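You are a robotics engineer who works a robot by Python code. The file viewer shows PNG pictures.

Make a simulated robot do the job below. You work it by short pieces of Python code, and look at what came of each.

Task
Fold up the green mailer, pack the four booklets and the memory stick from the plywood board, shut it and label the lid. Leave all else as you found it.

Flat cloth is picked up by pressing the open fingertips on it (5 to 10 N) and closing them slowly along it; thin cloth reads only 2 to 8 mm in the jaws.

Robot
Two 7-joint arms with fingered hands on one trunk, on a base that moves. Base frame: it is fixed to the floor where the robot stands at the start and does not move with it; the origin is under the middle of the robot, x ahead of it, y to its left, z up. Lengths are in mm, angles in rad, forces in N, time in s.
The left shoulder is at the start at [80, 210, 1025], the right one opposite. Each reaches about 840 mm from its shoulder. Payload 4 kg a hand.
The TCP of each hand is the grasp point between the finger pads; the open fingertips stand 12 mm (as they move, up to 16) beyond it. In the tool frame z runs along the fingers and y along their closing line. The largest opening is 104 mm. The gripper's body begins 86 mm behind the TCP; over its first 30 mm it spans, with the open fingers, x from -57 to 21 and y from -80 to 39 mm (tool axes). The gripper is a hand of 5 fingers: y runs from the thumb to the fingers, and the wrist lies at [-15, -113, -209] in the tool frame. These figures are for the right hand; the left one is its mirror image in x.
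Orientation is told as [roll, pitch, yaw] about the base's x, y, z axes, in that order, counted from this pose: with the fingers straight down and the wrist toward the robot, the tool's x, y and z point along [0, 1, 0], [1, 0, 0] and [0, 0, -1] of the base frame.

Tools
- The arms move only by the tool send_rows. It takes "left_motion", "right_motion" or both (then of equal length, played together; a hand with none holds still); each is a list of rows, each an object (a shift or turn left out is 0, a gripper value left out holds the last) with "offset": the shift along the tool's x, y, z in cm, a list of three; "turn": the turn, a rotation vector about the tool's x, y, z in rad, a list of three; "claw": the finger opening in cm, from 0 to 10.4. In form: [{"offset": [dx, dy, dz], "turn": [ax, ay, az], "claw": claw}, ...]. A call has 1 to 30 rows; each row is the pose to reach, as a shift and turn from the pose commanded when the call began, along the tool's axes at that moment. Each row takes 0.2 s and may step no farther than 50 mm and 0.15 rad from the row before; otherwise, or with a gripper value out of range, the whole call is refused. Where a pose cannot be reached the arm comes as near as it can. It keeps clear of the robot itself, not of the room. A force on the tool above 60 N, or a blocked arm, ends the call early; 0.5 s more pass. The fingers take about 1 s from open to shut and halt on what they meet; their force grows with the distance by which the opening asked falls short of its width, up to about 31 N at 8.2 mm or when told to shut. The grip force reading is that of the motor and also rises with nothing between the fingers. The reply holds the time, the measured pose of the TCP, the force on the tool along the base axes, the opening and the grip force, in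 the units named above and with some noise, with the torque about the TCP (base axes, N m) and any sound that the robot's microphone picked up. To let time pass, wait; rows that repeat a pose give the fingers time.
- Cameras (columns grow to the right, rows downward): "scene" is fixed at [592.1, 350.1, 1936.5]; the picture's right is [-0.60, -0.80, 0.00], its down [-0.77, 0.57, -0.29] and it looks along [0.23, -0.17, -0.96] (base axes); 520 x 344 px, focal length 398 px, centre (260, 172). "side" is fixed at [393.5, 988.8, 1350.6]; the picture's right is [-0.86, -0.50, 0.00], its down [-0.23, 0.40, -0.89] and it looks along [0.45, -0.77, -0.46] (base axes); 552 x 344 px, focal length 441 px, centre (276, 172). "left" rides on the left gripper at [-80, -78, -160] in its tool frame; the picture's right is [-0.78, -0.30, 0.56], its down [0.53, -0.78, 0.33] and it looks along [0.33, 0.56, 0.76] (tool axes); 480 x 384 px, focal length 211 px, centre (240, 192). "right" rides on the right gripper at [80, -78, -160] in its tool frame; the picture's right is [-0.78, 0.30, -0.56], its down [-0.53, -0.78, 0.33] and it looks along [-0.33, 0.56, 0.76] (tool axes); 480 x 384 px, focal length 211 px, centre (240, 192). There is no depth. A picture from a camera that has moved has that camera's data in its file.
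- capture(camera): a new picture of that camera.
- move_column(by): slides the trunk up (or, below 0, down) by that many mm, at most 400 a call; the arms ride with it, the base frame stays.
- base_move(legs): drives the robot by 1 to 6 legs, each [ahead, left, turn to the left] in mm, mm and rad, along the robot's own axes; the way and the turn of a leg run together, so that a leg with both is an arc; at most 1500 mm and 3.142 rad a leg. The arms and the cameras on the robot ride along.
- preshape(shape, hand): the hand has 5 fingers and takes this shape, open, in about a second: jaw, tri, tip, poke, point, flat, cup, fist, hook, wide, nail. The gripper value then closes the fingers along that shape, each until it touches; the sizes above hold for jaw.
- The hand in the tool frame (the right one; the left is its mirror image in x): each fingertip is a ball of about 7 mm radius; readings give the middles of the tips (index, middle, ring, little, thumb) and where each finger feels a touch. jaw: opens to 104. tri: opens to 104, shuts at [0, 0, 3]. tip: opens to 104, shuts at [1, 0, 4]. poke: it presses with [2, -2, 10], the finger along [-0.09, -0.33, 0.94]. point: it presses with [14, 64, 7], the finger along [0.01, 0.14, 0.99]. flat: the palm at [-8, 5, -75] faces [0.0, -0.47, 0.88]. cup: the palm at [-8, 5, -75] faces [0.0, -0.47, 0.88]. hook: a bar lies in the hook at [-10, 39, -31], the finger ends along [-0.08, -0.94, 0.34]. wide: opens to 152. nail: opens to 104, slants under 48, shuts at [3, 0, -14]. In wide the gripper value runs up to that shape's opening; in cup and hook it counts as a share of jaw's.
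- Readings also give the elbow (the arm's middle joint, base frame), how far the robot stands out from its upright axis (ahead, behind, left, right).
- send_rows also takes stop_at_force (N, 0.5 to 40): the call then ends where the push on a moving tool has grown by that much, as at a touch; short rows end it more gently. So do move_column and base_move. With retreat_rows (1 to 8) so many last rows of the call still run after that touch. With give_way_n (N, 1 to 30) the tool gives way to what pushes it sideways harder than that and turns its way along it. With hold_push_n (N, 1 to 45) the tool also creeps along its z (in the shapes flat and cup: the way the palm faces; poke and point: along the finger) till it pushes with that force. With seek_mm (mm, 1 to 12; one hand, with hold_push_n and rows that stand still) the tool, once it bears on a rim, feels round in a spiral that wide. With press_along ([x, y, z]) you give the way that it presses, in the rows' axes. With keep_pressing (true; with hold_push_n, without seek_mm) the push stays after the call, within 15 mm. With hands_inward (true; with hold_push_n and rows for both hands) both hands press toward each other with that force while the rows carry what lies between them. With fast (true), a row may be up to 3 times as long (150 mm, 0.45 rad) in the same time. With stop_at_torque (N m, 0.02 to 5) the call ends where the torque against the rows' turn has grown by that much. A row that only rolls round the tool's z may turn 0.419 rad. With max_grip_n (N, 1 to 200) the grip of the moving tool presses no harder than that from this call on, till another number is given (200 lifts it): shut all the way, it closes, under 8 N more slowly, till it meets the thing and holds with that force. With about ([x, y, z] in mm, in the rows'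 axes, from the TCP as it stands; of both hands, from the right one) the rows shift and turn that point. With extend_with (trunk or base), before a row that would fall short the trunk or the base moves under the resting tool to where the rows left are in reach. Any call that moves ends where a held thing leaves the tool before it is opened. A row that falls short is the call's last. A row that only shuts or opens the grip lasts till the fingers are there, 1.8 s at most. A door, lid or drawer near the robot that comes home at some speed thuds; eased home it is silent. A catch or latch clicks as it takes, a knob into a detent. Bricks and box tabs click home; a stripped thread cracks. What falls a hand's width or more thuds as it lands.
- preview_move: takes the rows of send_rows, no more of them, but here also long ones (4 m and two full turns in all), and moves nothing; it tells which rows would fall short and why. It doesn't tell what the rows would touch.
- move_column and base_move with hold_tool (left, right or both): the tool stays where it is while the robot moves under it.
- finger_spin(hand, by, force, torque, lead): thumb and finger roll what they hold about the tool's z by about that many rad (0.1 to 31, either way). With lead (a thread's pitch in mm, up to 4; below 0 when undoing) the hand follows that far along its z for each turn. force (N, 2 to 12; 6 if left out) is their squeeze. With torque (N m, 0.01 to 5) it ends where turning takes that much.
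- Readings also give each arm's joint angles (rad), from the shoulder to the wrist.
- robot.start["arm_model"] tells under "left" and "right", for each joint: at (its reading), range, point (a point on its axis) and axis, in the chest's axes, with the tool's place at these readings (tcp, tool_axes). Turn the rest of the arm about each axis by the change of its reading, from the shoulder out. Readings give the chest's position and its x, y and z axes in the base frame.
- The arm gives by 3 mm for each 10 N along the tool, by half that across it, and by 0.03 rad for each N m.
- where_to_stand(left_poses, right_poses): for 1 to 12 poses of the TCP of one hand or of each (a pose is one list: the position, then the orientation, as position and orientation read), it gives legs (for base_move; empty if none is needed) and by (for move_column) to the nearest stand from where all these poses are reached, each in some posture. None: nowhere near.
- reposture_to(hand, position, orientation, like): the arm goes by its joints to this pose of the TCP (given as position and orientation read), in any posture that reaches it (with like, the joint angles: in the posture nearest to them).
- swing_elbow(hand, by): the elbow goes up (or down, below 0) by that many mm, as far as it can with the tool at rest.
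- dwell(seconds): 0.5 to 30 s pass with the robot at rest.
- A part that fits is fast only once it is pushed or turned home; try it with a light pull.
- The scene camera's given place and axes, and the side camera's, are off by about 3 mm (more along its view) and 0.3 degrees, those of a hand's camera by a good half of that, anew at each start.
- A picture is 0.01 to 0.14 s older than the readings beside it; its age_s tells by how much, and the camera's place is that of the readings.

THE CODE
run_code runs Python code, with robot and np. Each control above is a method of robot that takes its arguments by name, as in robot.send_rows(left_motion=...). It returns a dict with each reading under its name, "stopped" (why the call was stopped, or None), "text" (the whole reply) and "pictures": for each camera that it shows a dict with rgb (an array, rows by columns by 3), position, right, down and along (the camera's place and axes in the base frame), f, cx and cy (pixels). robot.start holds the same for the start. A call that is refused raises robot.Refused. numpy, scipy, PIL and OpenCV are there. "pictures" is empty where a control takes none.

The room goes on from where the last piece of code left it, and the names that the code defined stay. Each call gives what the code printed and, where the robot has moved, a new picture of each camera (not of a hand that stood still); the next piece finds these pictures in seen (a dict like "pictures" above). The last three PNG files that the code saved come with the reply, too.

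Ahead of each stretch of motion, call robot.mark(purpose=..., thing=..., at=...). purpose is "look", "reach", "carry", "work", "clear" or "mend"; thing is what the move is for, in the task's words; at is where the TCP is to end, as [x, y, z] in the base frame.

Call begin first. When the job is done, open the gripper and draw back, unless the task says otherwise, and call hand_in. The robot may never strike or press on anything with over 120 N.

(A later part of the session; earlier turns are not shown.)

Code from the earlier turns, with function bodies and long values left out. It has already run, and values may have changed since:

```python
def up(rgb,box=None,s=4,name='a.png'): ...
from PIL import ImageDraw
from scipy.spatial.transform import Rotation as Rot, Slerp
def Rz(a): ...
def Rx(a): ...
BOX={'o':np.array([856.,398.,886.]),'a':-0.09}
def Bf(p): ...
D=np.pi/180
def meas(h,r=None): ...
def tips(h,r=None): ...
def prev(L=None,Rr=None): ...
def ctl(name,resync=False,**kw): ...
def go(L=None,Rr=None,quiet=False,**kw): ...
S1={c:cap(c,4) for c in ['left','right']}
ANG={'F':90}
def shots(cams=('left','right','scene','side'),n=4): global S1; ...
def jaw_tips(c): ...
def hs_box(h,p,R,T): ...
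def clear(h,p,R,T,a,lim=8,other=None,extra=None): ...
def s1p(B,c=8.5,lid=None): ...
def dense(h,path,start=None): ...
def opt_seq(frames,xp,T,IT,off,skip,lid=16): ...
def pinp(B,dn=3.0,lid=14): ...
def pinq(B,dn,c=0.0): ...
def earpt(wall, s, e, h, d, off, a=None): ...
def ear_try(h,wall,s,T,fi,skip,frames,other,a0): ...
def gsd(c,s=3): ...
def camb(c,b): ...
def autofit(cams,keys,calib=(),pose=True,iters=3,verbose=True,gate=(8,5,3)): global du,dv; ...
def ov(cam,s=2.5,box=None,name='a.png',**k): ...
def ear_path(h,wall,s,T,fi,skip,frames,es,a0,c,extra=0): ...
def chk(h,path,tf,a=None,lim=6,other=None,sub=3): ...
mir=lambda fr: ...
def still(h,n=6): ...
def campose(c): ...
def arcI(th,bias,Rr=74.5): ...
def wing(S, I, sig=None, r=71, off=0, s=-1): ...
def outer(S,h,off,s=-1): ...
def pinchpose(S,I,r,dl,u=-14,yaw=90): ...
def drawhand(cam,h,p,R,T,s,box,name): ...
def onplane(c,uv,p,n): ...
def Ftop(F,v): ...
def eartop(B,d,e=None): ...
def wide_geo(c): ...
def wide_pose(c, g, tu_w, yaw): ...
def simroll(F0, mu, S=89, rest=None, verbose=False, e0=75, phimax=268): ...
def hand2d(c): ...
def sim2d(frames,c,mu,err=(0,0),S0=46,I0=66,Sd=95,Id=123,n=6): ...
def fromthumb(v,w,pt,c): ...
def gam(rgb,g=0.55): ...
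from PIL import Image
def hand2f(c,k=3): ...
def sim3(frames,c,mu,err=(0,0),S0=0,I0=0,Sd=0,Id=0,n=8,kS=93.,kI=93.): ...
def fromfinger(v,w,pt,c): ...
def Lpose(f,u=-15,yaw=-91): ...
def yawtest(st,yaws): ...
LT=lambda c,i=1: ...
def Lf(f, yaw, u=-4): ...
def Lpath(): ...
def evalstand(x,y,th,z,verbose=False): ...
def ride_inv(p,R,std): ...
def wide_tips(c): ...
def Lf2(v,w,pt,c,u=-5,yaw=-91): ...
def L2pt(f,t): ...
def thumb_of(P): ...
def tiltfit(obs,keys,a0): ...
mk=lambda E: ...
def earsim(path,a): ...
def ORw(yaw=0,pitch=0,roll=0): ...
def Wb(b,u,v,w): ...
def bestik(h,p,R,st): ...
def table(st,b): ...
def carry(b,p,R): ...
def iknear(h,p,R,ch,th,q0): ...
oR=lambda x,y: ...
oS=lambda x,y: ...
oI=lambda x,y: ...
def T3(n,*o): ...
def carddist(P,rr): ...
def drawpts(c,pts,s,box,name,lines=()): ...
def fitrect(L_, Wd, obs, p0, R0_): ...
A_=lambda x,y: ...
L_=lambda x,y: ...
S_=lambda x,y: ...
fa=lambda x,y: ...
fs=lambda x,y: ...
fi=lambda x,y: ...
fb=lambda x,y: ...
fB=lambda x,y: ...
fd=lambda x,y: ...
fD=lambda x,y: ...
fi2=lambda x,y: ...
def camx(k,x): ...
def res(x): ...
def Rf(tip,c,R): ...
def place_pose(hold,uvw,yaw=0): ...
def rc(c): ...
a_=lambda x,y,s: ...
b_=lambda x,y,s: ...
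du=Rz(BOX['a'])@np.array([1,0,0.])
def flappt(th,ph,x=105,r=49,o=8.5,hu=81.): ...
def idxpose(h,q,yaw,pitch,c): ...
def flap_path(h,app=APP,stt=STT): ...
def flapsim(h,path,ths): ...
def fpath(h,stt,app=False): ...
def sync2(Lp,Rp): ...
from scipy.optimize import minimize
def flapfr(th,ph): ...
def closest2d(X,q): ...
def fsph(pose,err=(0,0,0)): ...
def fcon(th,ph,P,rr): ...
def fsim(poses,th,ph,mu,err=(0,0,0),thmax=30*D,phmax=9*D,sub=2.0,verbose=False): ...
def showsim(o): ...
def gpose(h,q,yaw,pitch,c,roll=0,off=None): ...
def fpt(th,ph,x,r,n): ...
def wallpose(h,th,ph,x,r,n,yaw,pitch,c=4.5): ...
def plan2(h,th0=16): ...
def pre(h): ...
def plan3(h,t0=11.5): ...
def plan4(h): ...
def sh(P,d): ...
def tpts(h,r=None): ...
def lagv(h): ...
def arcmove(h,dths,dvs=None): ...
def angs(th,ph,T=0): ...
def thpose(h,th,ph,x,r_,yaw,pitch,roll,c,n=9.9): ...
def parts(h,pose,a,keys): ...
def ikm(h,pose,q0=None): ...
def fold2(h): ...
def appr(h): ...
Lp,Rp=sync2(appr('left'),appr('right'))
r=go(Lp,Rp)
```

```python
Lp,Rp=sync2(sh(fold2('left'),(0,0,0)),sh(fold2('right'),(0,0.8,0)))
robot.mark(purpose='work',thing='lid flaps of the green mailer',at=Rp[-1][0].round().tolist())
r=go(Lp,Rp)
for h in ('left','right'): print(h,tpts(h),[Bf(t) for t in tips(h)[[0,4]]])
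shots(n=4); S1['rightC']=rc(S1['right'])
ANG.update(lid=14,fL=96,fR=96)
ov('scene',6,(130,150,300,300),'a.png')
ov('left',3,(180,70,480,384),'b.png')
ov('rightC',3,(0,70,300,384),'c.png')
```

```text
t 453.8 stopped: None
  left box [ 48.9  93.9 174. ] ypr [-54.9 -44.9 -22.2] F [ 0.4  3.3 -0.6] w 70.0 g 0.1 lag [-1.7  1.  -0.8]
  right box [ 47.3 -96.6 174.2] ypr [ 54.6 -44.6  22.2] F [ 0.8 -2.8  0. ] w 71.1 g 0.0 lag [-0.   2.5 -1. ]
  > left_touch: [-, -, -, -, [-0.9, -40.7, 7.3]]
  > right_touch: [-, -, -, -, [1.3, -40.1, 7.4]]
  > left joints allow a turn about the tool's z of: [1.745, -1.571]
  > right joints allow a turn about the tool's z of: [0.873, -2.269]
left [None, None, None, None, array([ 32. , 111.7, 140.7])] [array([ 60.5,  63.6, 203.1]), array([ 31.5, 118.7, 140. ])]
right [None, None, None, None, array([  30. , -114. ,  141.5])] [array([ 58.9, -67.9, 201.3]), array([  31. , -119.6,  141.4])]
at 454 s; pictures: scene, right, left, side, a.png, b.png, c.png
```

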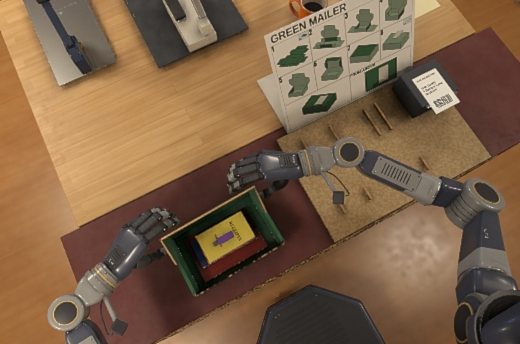

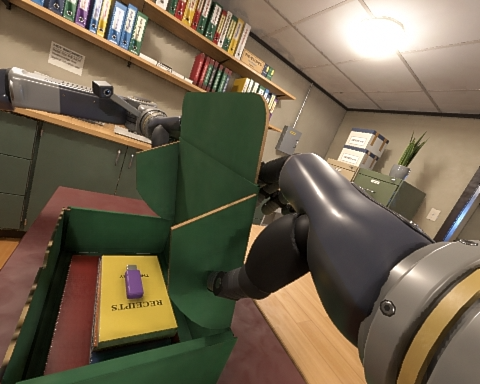

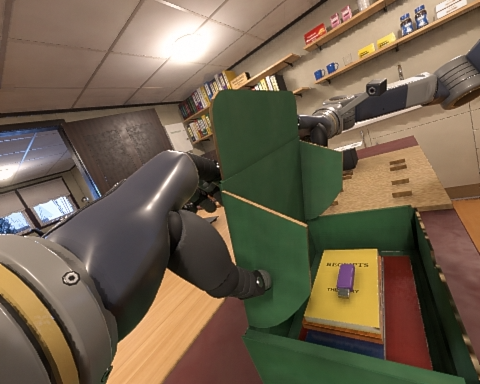

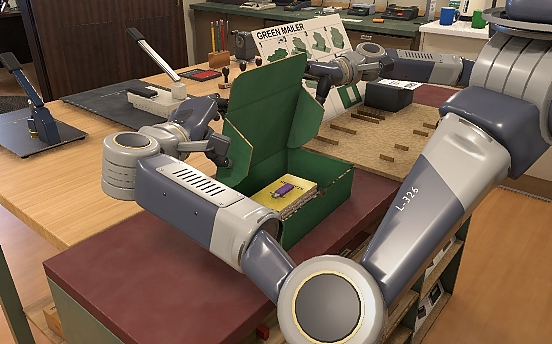

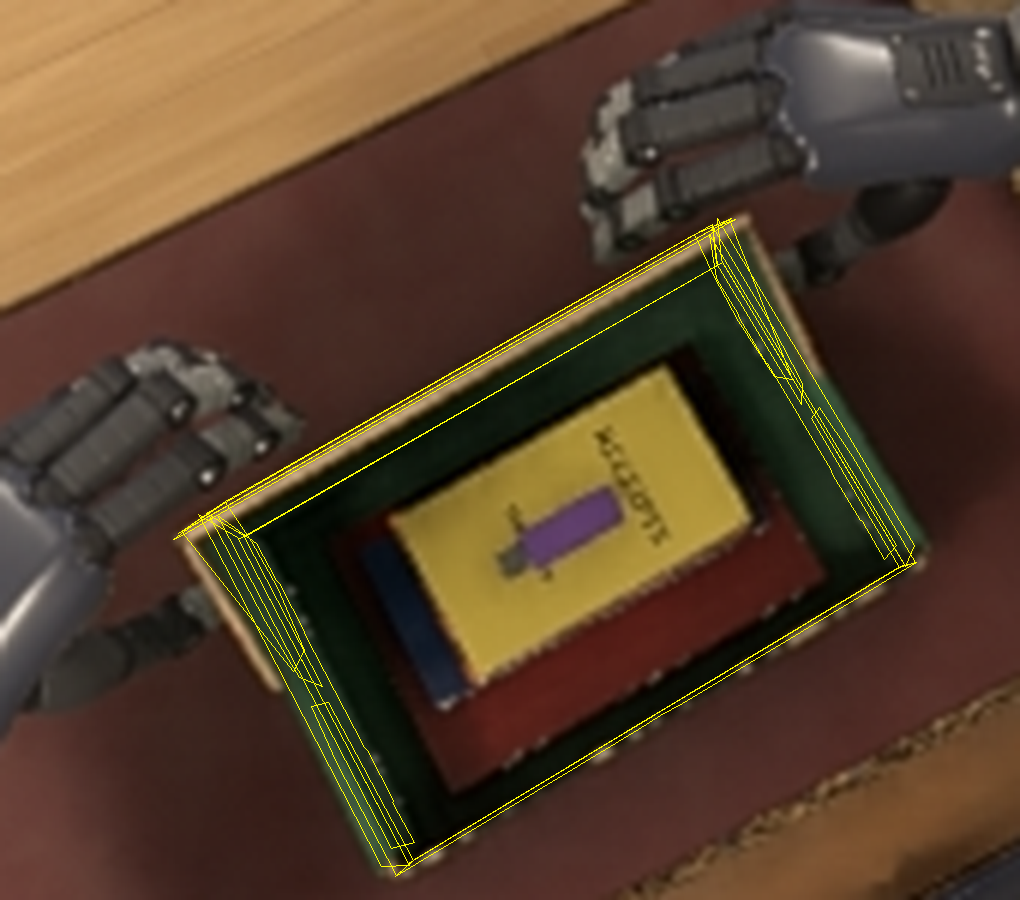

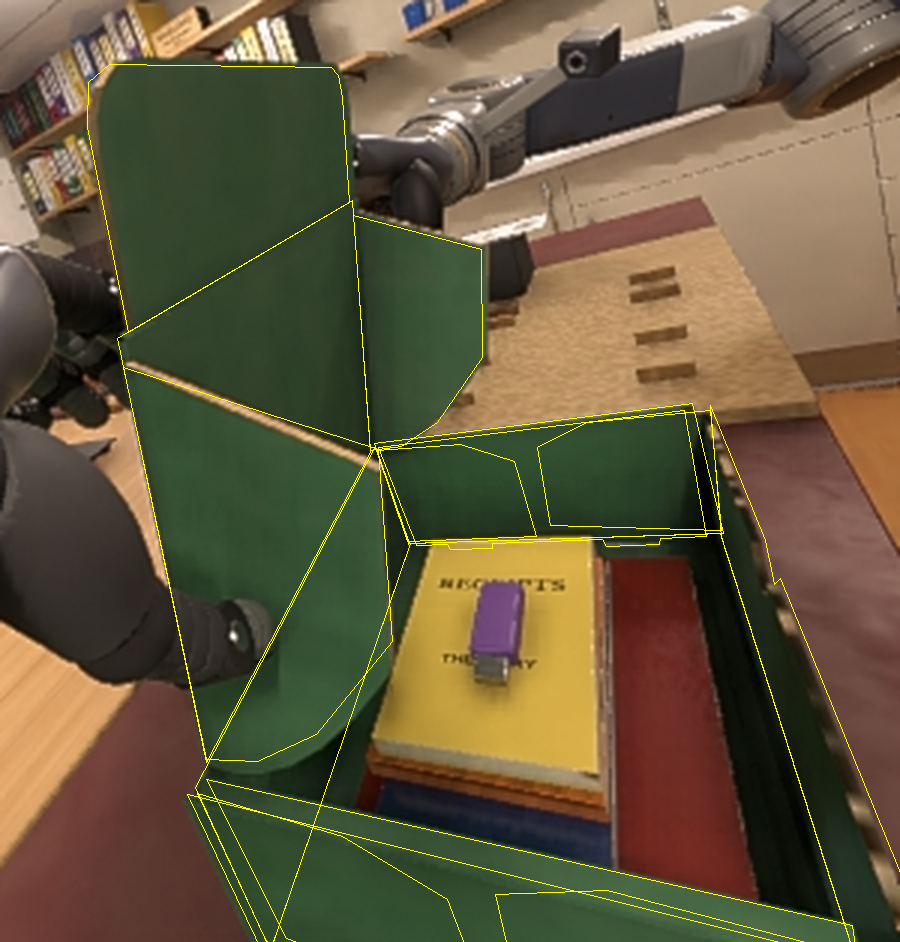

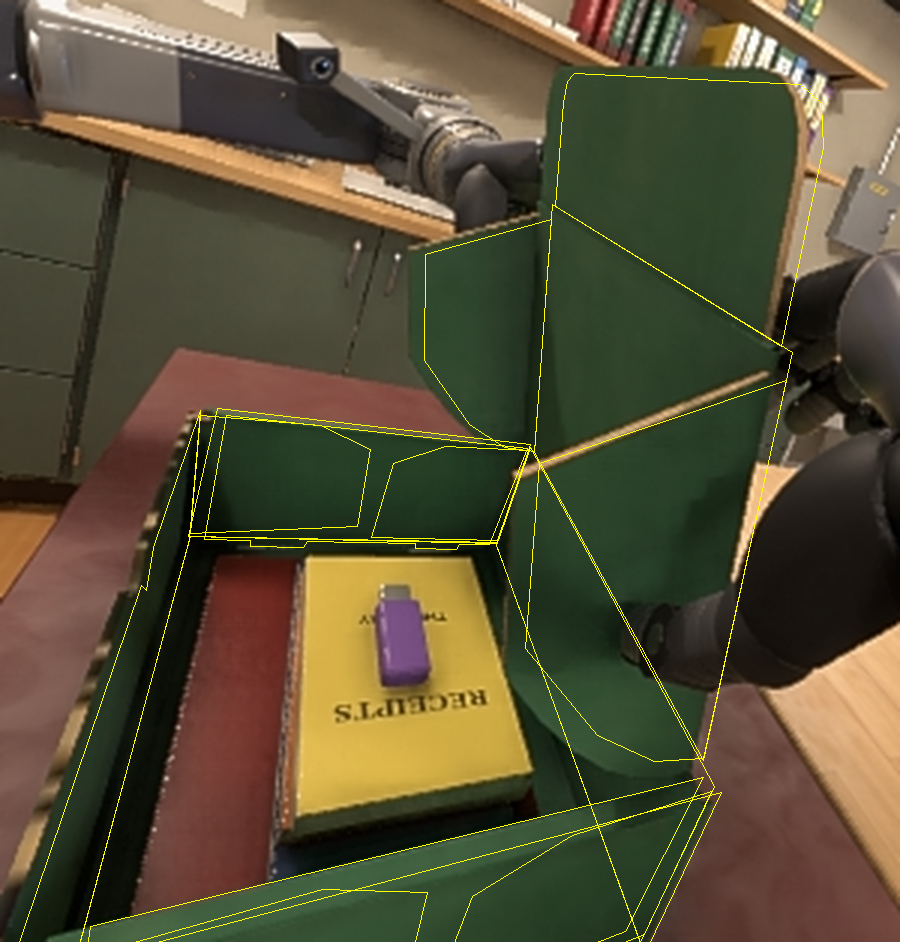

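```python
def low(h,ths):
    out=[]
    for th in ths:
        s=np.clip((th-15)/35,0,1)
        out.append(thpose(h,th,96,76+4*s,31+12*s,55+12*s,-45-1*s,22-9*s,7,n=6.8))
    return out
ths=[15,19,24,29,33]
for P,th in zip(low('right',ths+[40,45,50]),ths+[40,45,50]): print(th,Bf(P[0]+P[1]@jaw_tips(7)[4]),clear('right',P[0],P[1],jaw_tips(7),angs(th,96),9))
Lp,Rp=sync2(sh(low('left',ths),(0,-0.5,0)),sh(low('right',ths),(0,0.5,0)))
robot.mark(purpose='work',thing='lid of the green mailer, flaps going inside',at=low('right',[50])[0][0].round().tolist())
r=go(Lp,Rp)
for h in ('left','right'): print(h,tpts(h),[Bf(t) for t in tips(h)[[0,4]]])
shots(n=4); S1['rightC']=rc(S1['right'])
ANG.update(lid=33,fL=95,fR=95)
ov('scene',6,(130,150,300,300),'a.png')
ov('left',3,(180,70,480,384),'b.png')
```

```text
15 [  29.9 -114.5  140.9] {'th3/fR': -3, 'idx3/lid': 4}
19 [  24.  -114.4  137.3] {'th3/fR': -3, 'idx3/lid': 5}
24 [  17.1 -114.2  132. ] {'th3/fR': -3, 'idx3/lid': 6}
29 [  10.6 -114.   126. ] {'th3/fR': -3, 'idx3/lid': 7}
33 [   5.9 -113.9  120.6] {'th3/fR': -3, 'idx3/lid': 7}
40 [  -1.4 -113.6  110.4] {'th3/fR': -3, 'idx3/lid': 7}
45 [  -5.7 -113.4  102.3] {'th3/fR': -3, 'idx3/lid': 7}
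50 [  -9.2 -113.3   93.8] {'th3/fR': -3, 'idx3/lid': 6}
t 455.3 stopped: None
  left box [ 20.2  88.8 154.4] ypr [-61.4 -45.4 -17.2] F [0.7 2.1 0. ] w 68.1 g 0.1 lag [-0.2  0.4 -2.1]
  right box [ 18.4 -90.2 152.8] ypr [ 60.6 -45.4  17.8] F [ 0.5 -3.3  0.2] w 70.0 g 0.1 lag [ 1.6  0.9 -0.5]
  > left_touch: [-, -, -, -, [-1.3, -36.2, 7.7]]
  > right_touch: [-, -, -, -, [1.9, -37.0, 8.5]]
  > left joints allow a turn about the tool's z of: [1.92, -2.269]
  > right joints allow a turn about the tool's z of: [0.873, -2.443]
left [None, None, None, None, array([  7.3, 105.1, 123.7])] [array([ 28.6,  57.3, 183.2]), array([  5.3, 112.2, 122.7])]
right [None, None, None, None, array([   4.4, -106. ,  121.2])] [array([ 27.9, -60.6, 181. ]), array([   3. , -113.5,  121.6])]
at 455 s; pictures: scene, right, left, side, a.png, b.png
```

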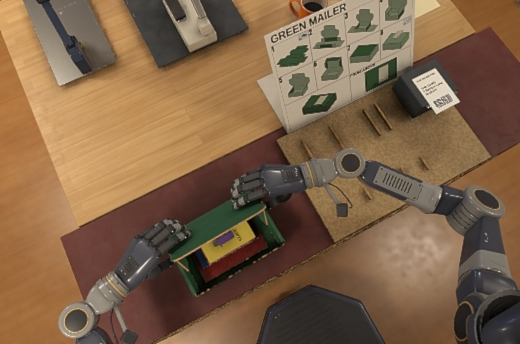

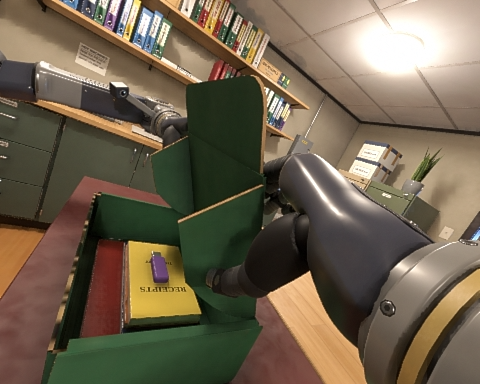

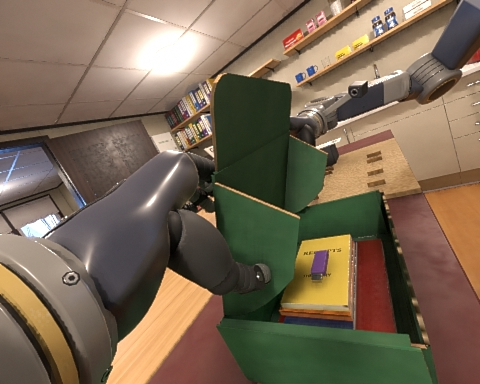

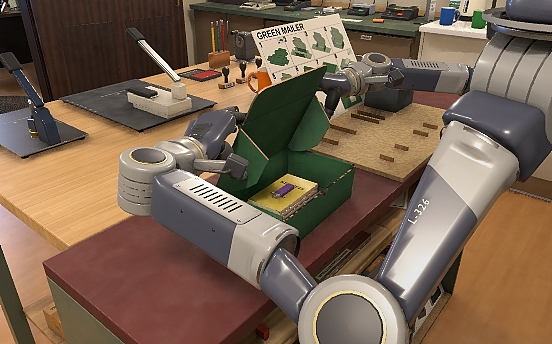

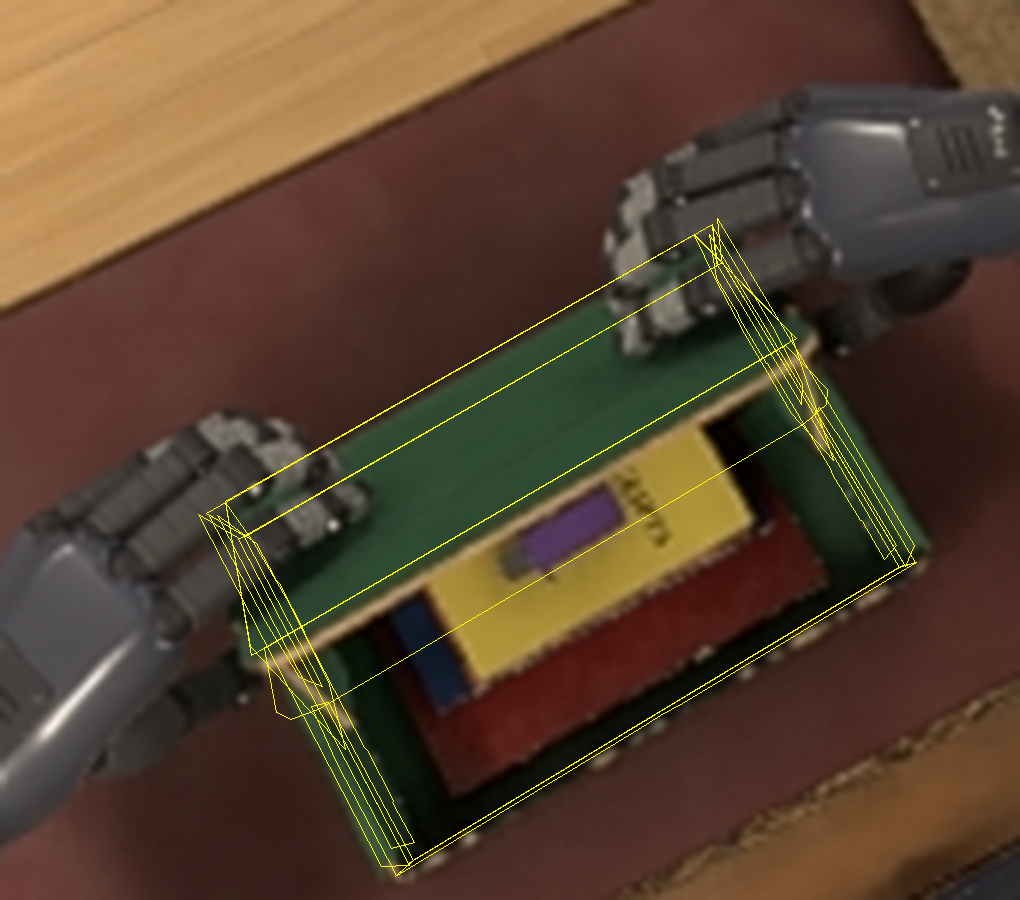

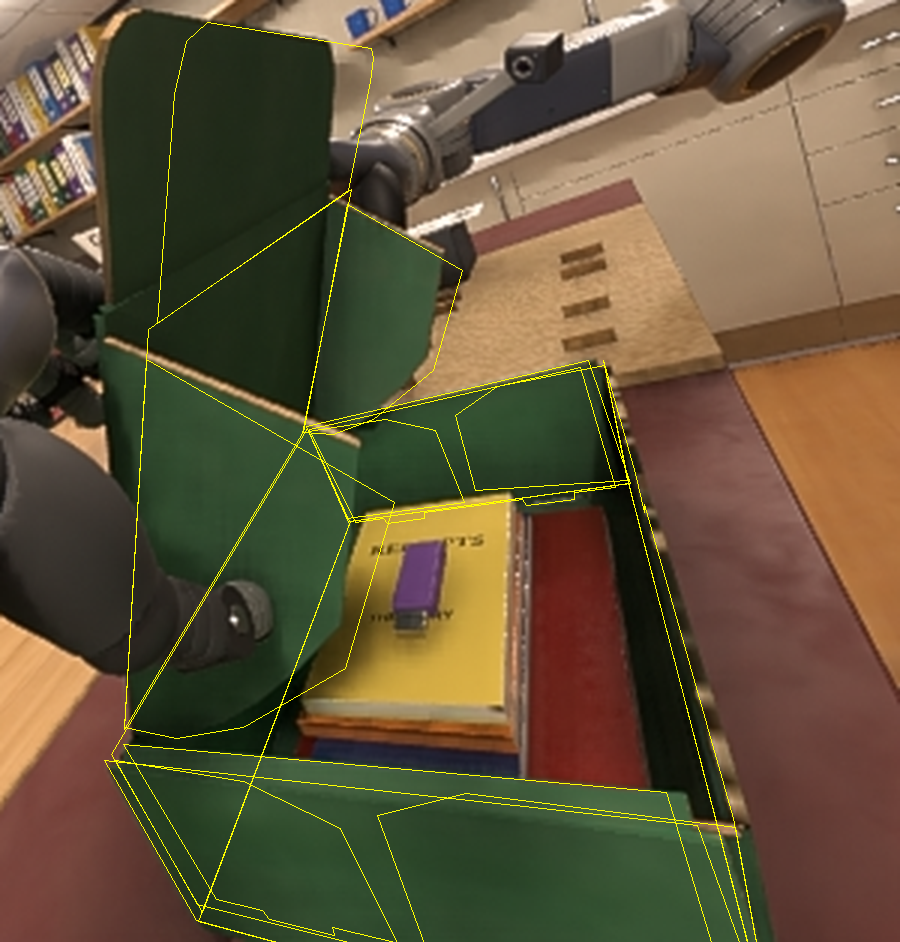

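```python
ANG.update(lid=27.5,fL=98,fR=98,T=0)
autofit(['scene','side','left','rightC'],['lid','T','fL','fR'],(),pose=True,gate=(4,3,2))
ov('left',3,(180,70,480,384),'a.png')
ov('rightC',3,(0,70,300,384),'b.png')
for h in ('left','right'):
    p,R=meas(h); print(clear(h,p,R,jaw_tips(7),ANG,9))
    oo,F=flapfr(ANG['lid']*D,90*D); s=1 if h=='left' else -1
    print([((Bf(t)*[1,s,1]-oo)@F).round(1) for t in tips(h)[[0,4]]])
```

```text
[752.9 343.  881. ] -0.1019 {'lid': 28.6, 'T': -1.2, 'fL': 98.1, 'fR': 97.5} {'scene': 124, 'side': 119, 'left': 88, 'rightC': 88} med 0.92 {}
{'th3/fL': -2, 'idx3/lid': 1}
[array([118. ,  -8.1, -54.4]), array([75.9, 41. ,  0.7])]
{'idx3/lid': -2, 'th3/fR': 0, 'idx2/lid': 7}
[array([116.7,  -5.9, -49.7]), array([76.5, 44.6,  3. ])]
at 455 s; pictures: a.png, b.png
```

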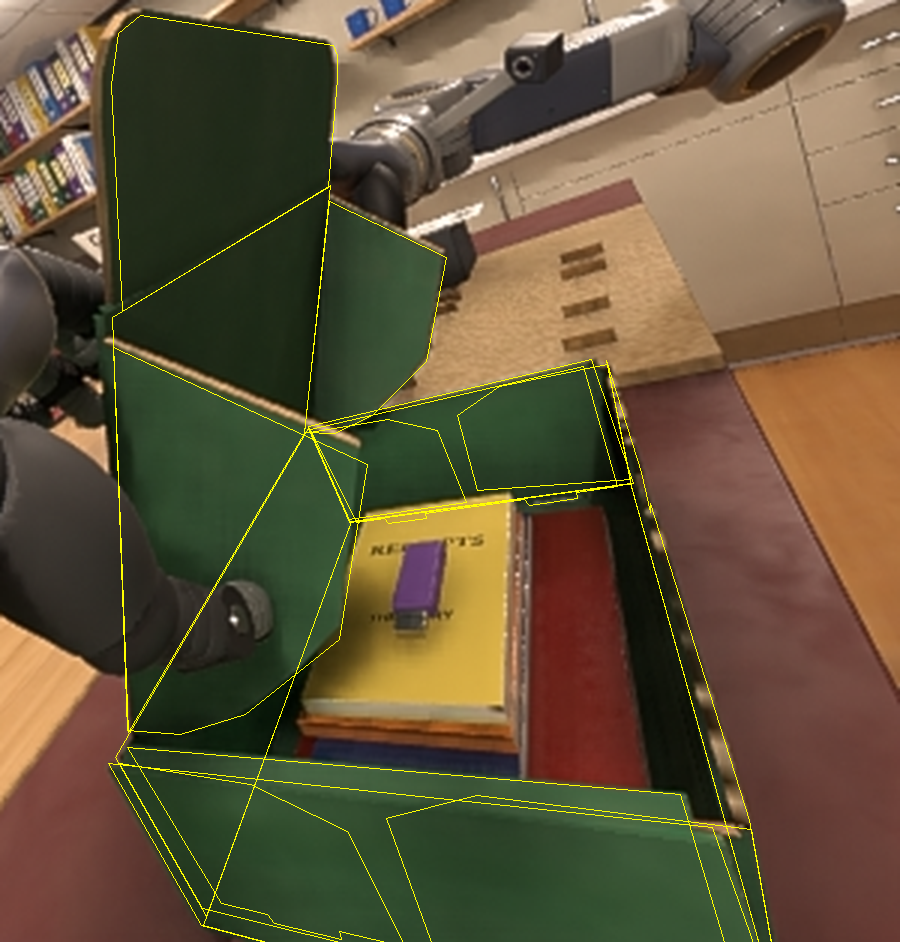

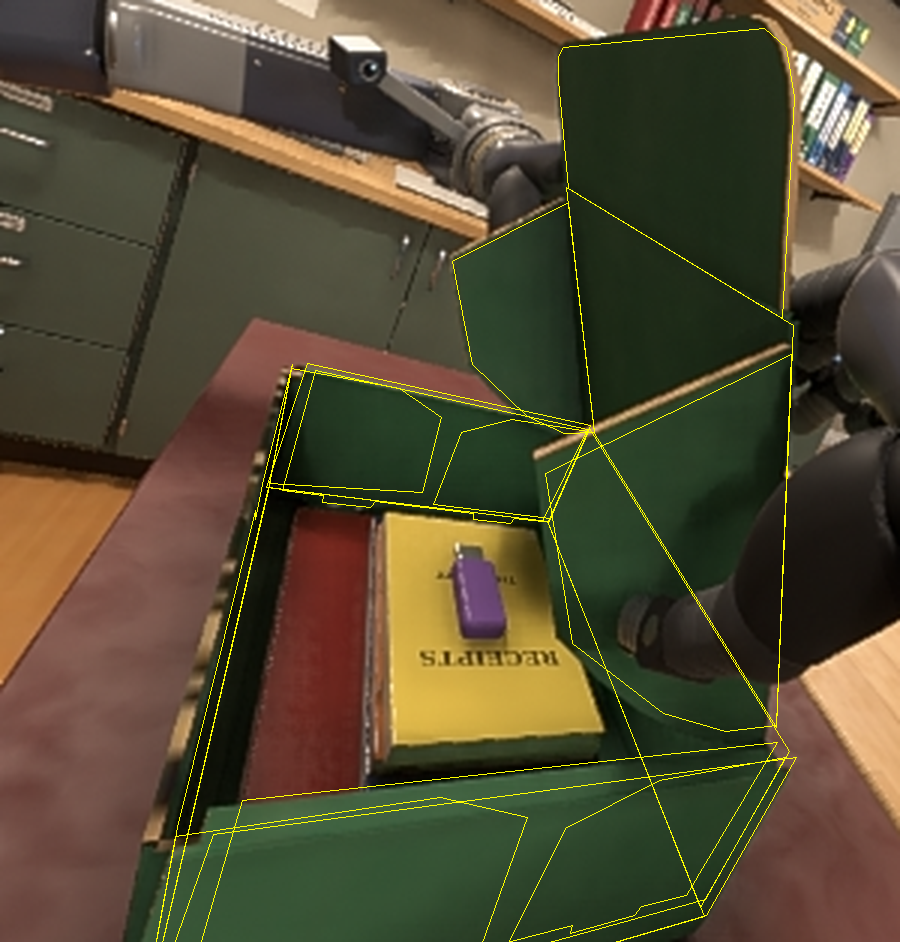

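```python
def low2(h,ths):
    out=[]
    for th in ths:
        s=np.clip((th-28)/22,0,1)
        out.append(thpose(h,th,96,76.5+10*s,43+3.5*s,61+9*s,-45.5+.5*s,17.5-7.5*s,7,n=7.3+1.0*s))
    return out
ths=[31,34.5,38,41.5,45,48,50]
for P,th in zip(low2('right',ths),ths): print(th,Bf(P[0]+P[1]@jaw_tips(7)[4]),clear('right',P[0],P[1],jaw_tips(7),angs(th,96),14))
Lp,Rp=sync2(sh(low2('left',ths),(0,0,-1)),sh(low2('right',ths),(1,0.5,0)))
r=go(Lp,Rp)
for h in ('left','right'): print(h,tpts(h),[Bf(t) for t in tips(h)[[0,4]]])
shots(n=4); S1['rightC']=rc(S1['right'])
ANG.update(lid=50,fL=95,fR=95)
ov('scene',6,(130,150,300,300),'a.png')
ov('left',3,(180,70,480,384),'b.png')
```

```text
31 [   2.2 -113.9  119.8] {'idx3/lid': -2, 'th3/fR': -2, 'idx2/lid': 7, 'mid3/lid': 10}
34.5 [  -1.7 -114.   115.9] {'th3/fR': -2, 'idx3/lid': -1, 'idx2/lid': 8, 'mid3/lid': 10}
38 [  -5.5 -114.1  111.8] {'th3/fR': -2, 'idx3/lid': -1, 'idx2/lid': 9, 'mid3/lid': 10}
41.5 [  -9.  -114.2  107.3] {'th3/fR': -2, 'idx3/lid': 0, 'idx2/lid': 10, 'mid3/lid': 10}
45 [ -12.3 -114.3  102.5] {'th3/fR': -1, 'idx3/lid': 0, 'mid3/lid': 10, 'idx2/lid': 11}
48 [ -14.9 -114.3   98.2] {'th3/fR': -1, 'idx3/lid': 0, 'mid3/lid': 9, 'idx2/lid': 12, 'th3/IR': 14}
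50 [ -16.5 -114.4   95.2] {'th3/fR': -1, 'idx3/lid': 0, 'mid3/lid': 9, 'th3/IR': 11, 'idx2/lid': 12, 'th3/SR': 12}
t 457.2 stopped: None
  left box [ -8.   86.6 127.8] ypr [-69.7 -45.2 -10.1] F [2.2 2.7 2.6] w 67.8 g 1.7 lag [ 1.4  1.4 -2.2]
  right box [ -6.1 -88.5 128.3] ypr [ 69.2 -44.9  10.7] F [ 0.2 -1.4 -0.3] w 69.2 g 0.1 lag [ 0.6  0.9 -1.7]
  > left_touch: [[-9.1, 38.3, 5.8], -, -, -, [0.1, -35.8, 8.2]]
  > right_touch: [[9.7, 38.2, 6.8], -, -, -, [1.5, -39.1, 7.0]]
  > left joints allow a turn about the tool's z of: [1.92, -4.363]
  > right joints allow a turn about the tool's z of: [1.047, -2.443]
left [array([ -7. ,  55.1, 152.1]), None, None, None, array([-16. , 104.4,  96.7])] [array([ -3.2,  54.4, 155.4]), array([-18.1, 111.7,  96.6])]
right [array([ -5.4, -56.2, 151.8]), None, None, None, array([ -16.9, -109. ,   96. ])] [array([ -0.7, -57.2, 155.7]), array([ -16.5, -115.1,   96.3])]
at 457 s; pictures: scene, right, left, side, a.png, b.png
```

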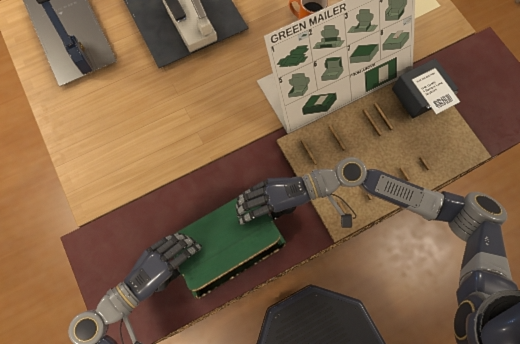

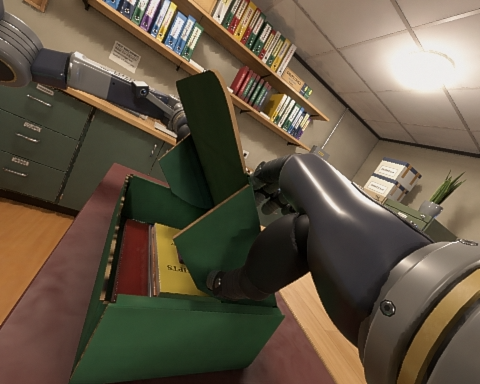

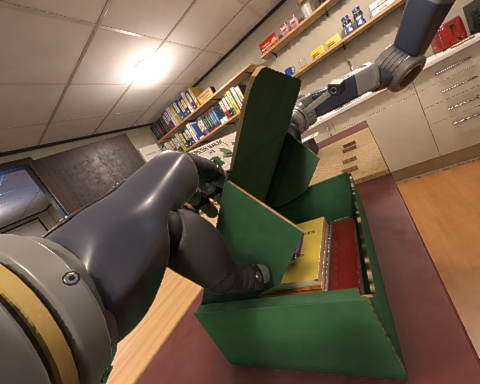

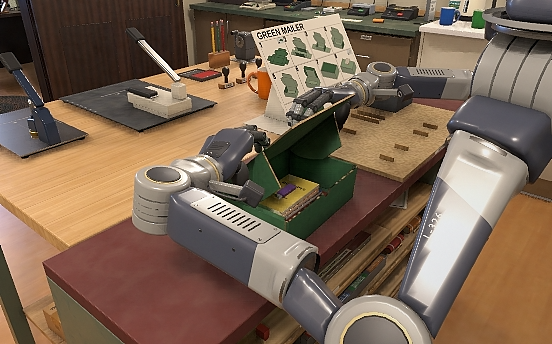

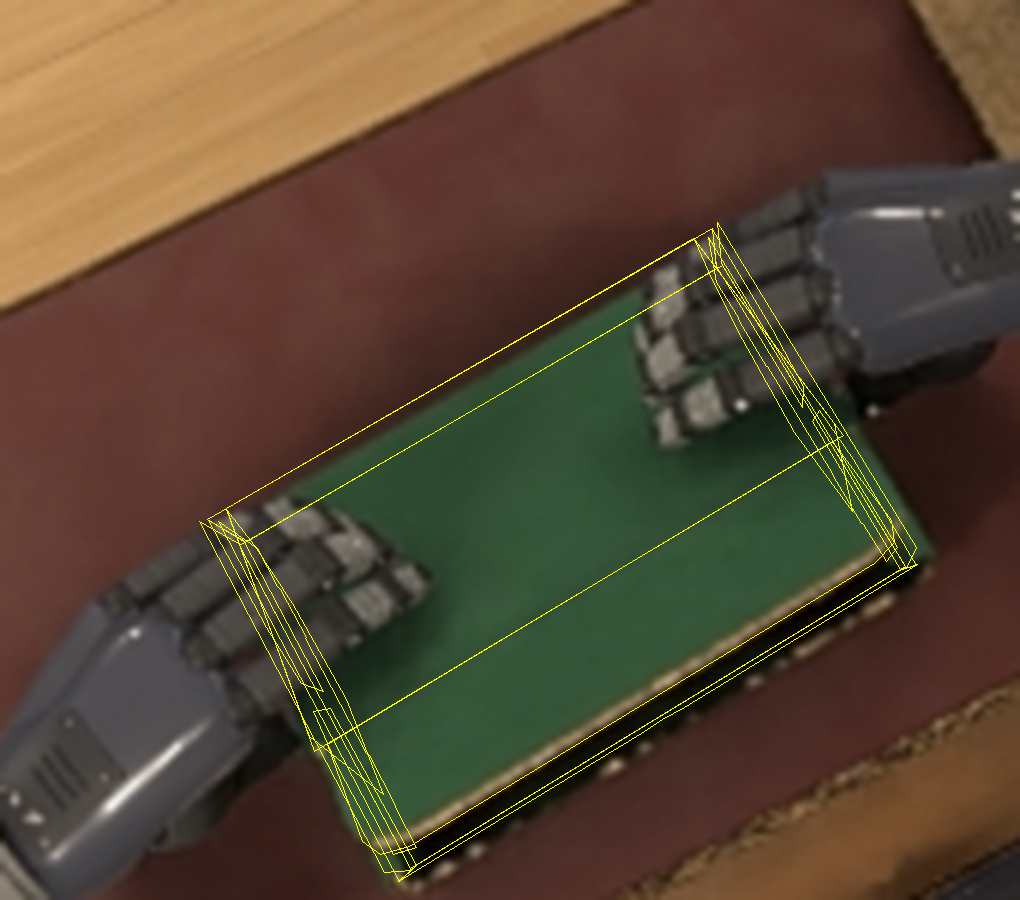

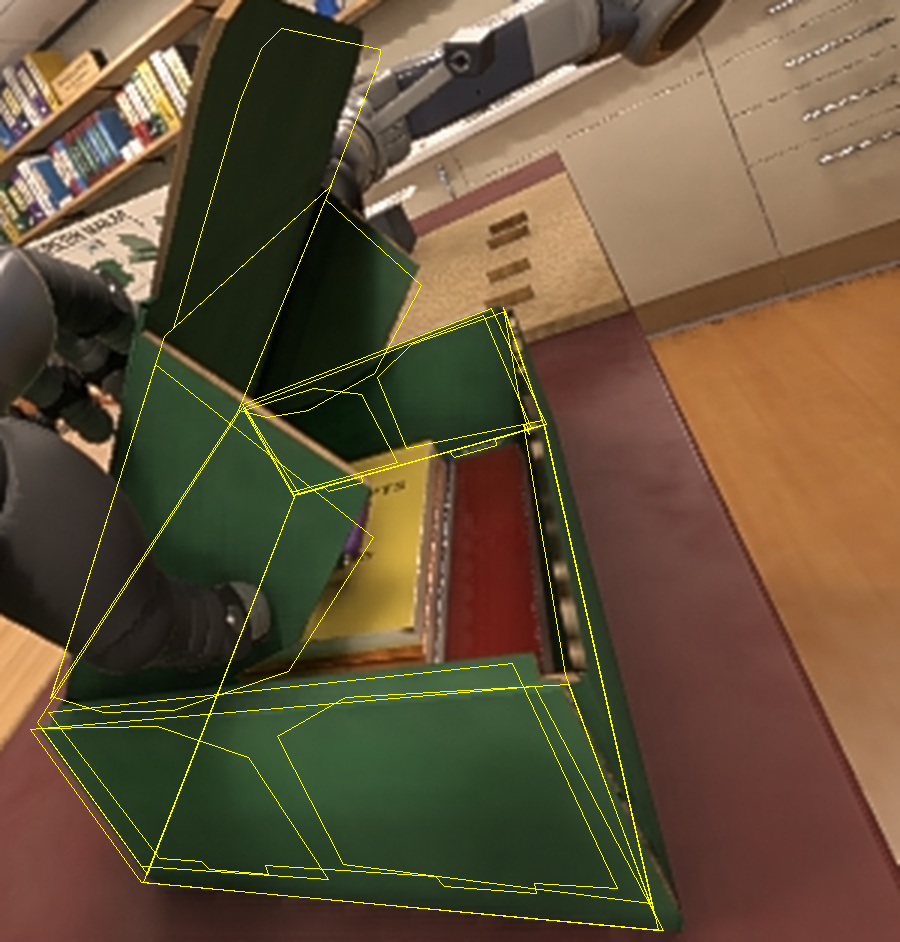

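```python
r=ctl('dwell',False,seconds=1.0)
BOX['o']=BOX['o']-5*du
ANG.update(lid=46,fL=98,fR=95,T=0)
shots(n=4); S1['rightC']=rc(S1['right'])
autofit(['scene','side','left','rightC'],['lid','T','fL','fR'],(),pose=True,gate=(4,3,2))
ov('left',3,(180,60,480,384),'a.png')
ov('rightC',3,(20,60,320,384),'b.png')
ov('side',5,(210,80,390,260),'c.png')
```

```text
t 458.2 stopped: None
  left box [ -8.   86.8 127.8] ypr [-69.8 -45.  -10.2] F [0.5 2.4 1.4] w 68.3 g 0.6 lag [ 1.4  1.2 -2.2]
  right box [ -6.2 -88.5 127.9] ypr [ 69.1 -45.   10.8] F [ 0.2 -0.7  0.6] w 66.6 g 3.1 lag [ 0.7  1.  -1.3]
  > left_mean force: [0.93, 1.45, 1.39]
  > left_touch: [[-8.2, 37.6, 7.6], -, -, -, [-1.7, -37.1, 8.5]]
  > right_mean force: [-0.01, -1.55, 0.43]
  > right_touch: [[9.1, 37.1, 5.2], -, -, -, [1.6, -36.1, 6.2]]
[748.8 343.5 881. ] -0.096 {'lid': 47.3, 'T': -3.0, 'fL': 84.2, 'fR': 89.9} {'scene': 96, 'side': 58, 'left': 146, 'rightC': 105} med 0.58 {}
at 458 s; pictures: scene, right, side, a.png, b.png, c.png
```

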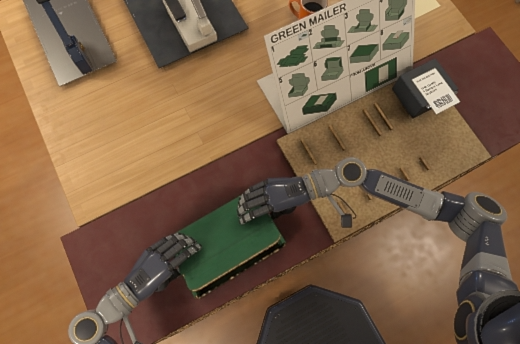

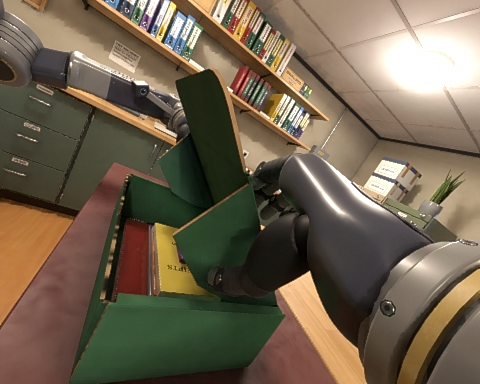

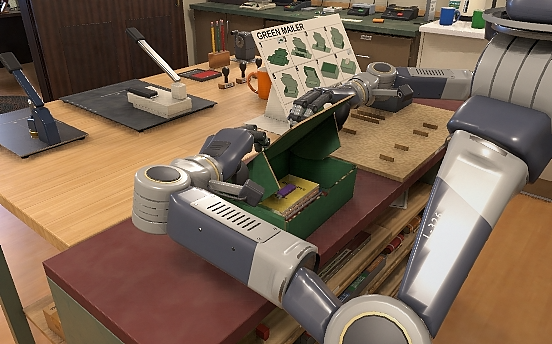

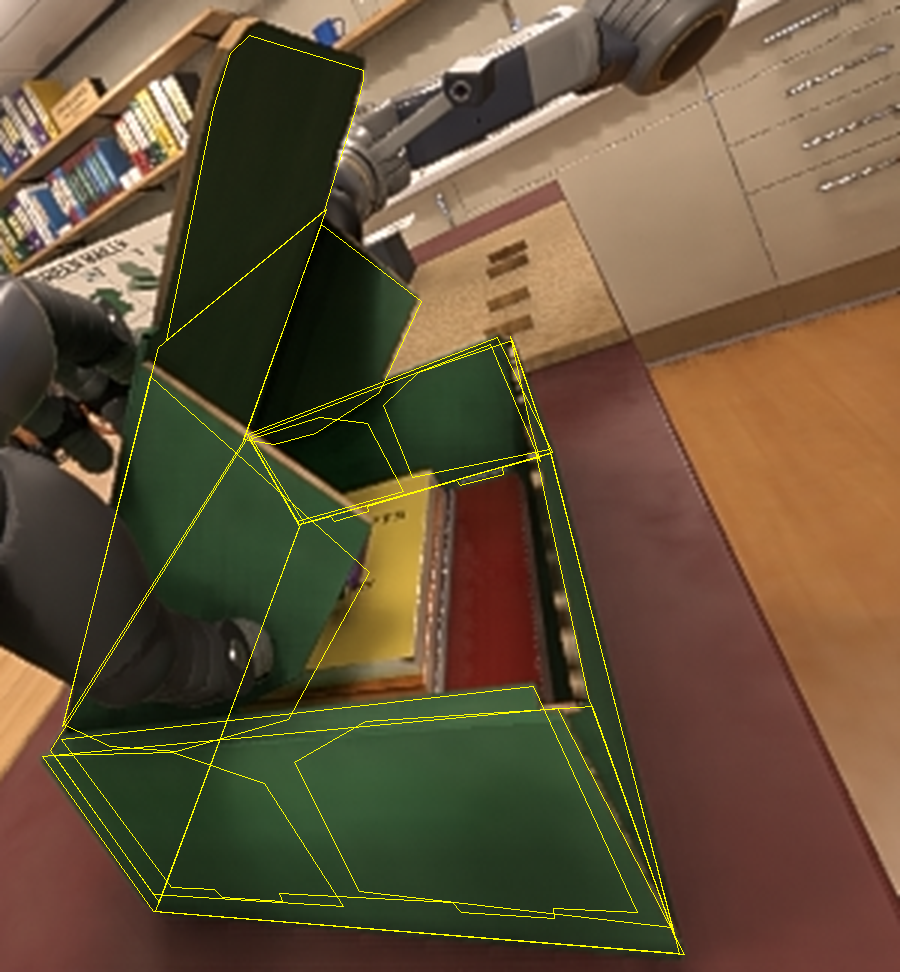

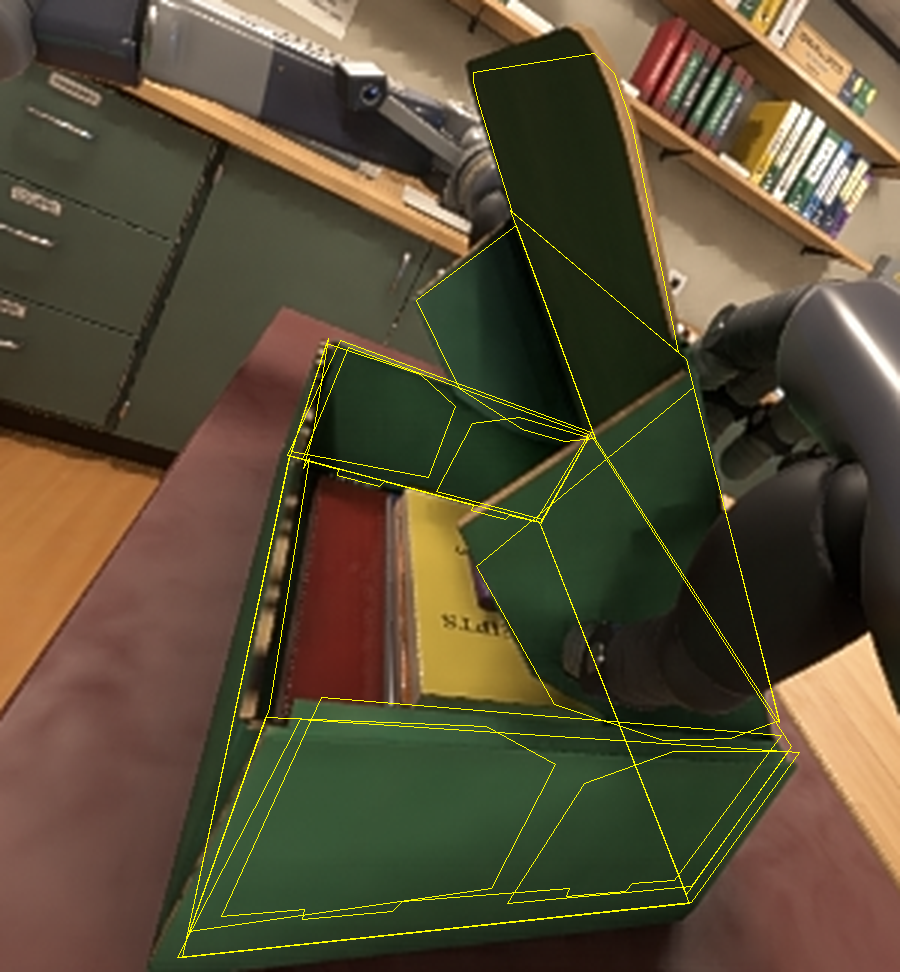

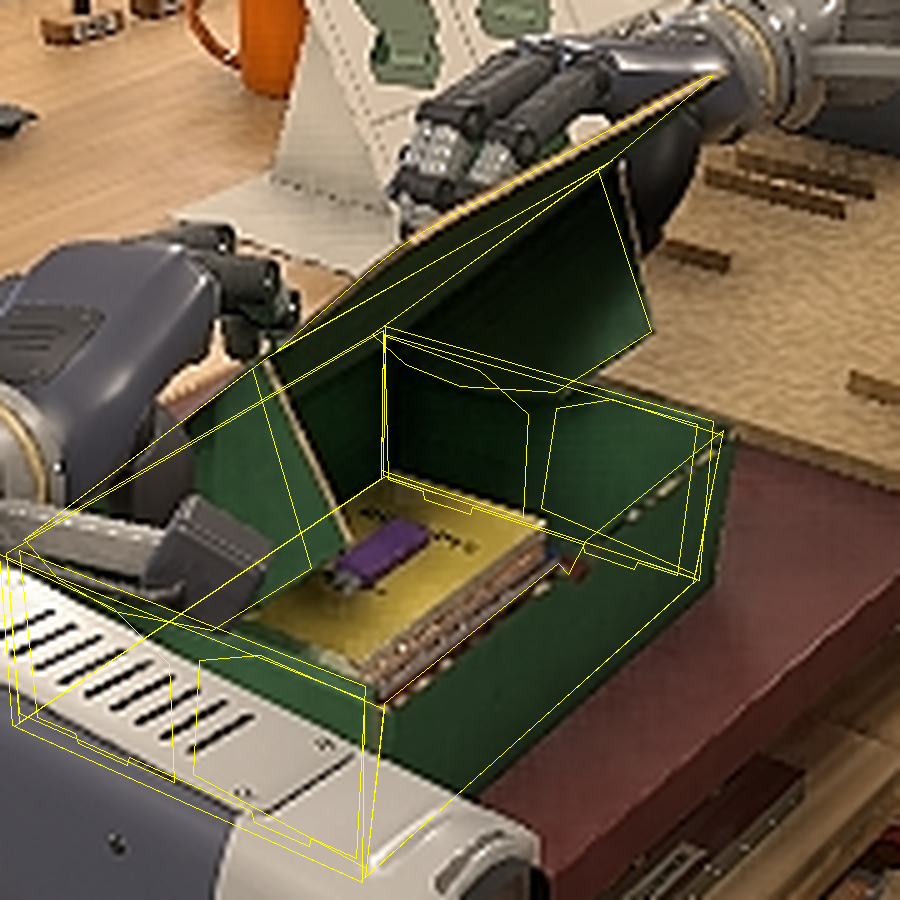

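```python
ANG.update(lid=46.5,fL=98,fR=96,T=0,B=90)
def jt(c):
    T=jaw_tips(c).copy(); T[3,1]+=2.0*min(c/7,1); T[3,2]=np.interp(c,[0,4.5,7,10.4],[-12,-11.3,-13,-19]); return T
def tuckfr(th,T):
    H=np.array([80-153*np.sin(th),75.7+153*np.cos(th)]); ps=th+T; e=np.array([-np.sin(ps),np.cos(ps)]); n=np.array([np.cos(ps),np.sin(ps)]); return H,e,n
def tpt(th,T,r_,n_=0):
    H,e,n=tuckfr(th*D,T*D); return H+r_*e+n_*n
def prof(pose,err=(0,0)):
    p,R,c=pose; T=jt(c); names,Pb,rr=hs_box('right',p,R,T)
    lug=(p+(T[:4]+[0,14.5,-6])@R.T-BOX['o'])@Rz(BOX['a'])
    names=np.r_[names,['lugI','lugM','lugR','lugL']]; Pb=np.r_[Pb,lug]; rr=np.r_[rr,[5.5]*4]
    ex=np.maximum(abs(Pb[:,1])-106,0); r2=np.sqrt(np.maximum(rr**2-ex**2,0)); r2[ex>=rr]=-100
    return names,Pb[:,[0,2]]+err,r2
def tcon(th,T,P,rr):
    H,e,n=tuckfr(th,T); s=np.clip((P-H)@e,0,66); d=P-H-s[:,None]*e; dist=np.linalg.norm(d,axis=1)
    return dist-rr-1.2,s,d/dist[:,None]
def tsim(poses,thL,th,T,mu,k=80.,fr_=30.,err=(0,0),sub=1.5):
    out=[]; K=2.0; con=[]; thmax=th; Tmax=max(T,0); nprev=0
    for ip in range(1,len(poses)):
        a,b=poses[ip-1],poses[ip]; rv=Rot.from_matrix(a[1].T@b[1]).as_rotvec(); n=int(max(np.linalg.norm(b[0]-a[0])/sub,np.linalg.norm(rv)/0.03,abs(thL[ip]-thL[ip-1])/0.6,1))
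        for s in np.arange(1,n+1)/n:
            pose=(a[0]+(b[0]-a[0])*s,a[1]@Rot.from_rotvec(rv*s).as_matrix(),round(a[2]+(b[2]-a[2])*s,1)); tl_=(thL[ip-1]+(thL[ip]-thL[ip-1])*s)*D
            names,P,rr=prof(pose,err); g,_,_=tcon(th,T,P,rr); kk=g<10; Pk,rk=P[kk],rr[kk]
            fr=[(sl,cw+(P[i]-Po if len(P)==nprev else 0),nr,N) for i,sl,nr,N,cw,Po in con]; th0=th
            def sp_(x,m,kk): return kk*x*x/2 if x>m else kk*(x-m/2)**2+(kk/2-kk/4)*m*m
            def E(x):
                t,f=x*D; e=sp_(t,thmax,k*1.04)+sp_(f,Tmax,k)+25*np.cos(t)+fr_*np.sqrt((t-th0)**2+1e-7)+0.5*K*(115*min(t-tl_,0))**2
                if len(Pk): e+=0.5*K*(np.minimum(tcon(t,f,Pk,rk)[0],0)**2).sum()
                H,ee,_=tuckfr(t,f)
                for sl,tg,nr,N in fr:
                    d=H+sl*ee-tg; d=d[0]*nr[1]-d[1]*nr[0]; e+=mu*N*np.sqrt(d*d+0.005)
                return e
            x0=np.array([th,T])/D; r_=minimize(E,x0,method='Nelder-Mead',options=dict(initial_simplex=[x0,x0+[.3,0],x0+[0,.6]],xatol=.01,fatol=1e-4)); th,T=r_.x*D
            thmax=max(thmax,th); Tmax=max(Tmax,T); g,sl,nr=tcon(th,T,P,rr); H,ee,_=tuckfr(th,T); nprev=len(P)
            con=[(i,sl[i],nr[i],-K*g[i],H+sl[i]*ee,P[i]) for i in np.where(g<0)[0]]
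        out.append((th/D,T/D,[(str(names[c[0]]),int(c[1]),round(float(c[3]),1)) for c in sorted(con,key=lambda c:-c[3])[:2]]))
    return out
def drawprof(oris,name):
    im=Image.new('RGB',(330*len(oris),420),'white'); d=ImageDraw.Draw(im)
    for j,(yaw,pitch,roll,c) in enumerate(oris):
        P=gpose('right',(0,40,0),yaw,pitch,c,roll,jt(c)[2]); names,Q,rr=prof(P)
        for n,q,r_ in zip(names,Q,rr):
            if r_>0 and abs(q).max()<75:
                x,y=330*j+190+q[0]*3,260-q[1]*3; col={'id':'red','mi':'orange','ri':'green','li':'blue','th':'purple','lu':'black'}.get(n[:2],'gray')
                d.ellipse([x-3*r_,y-3*r_,x+3*r_,y+3*r_],outline=col)
        d.text((330*j+10,10),str((yaw,pitch,roll,c)),fill='black')
    im.save(name)
drawprof([(69,-45,11,7),(69,-45,-20,4.5),(55,-50,-20,3)],'a.png')
drawprof([(45,-50,-20,2),(45,-55,-30,0.3),(12,-20,0,4)],'b.png')
```

```text
at 458 s; pictures: a.png, b.png
```

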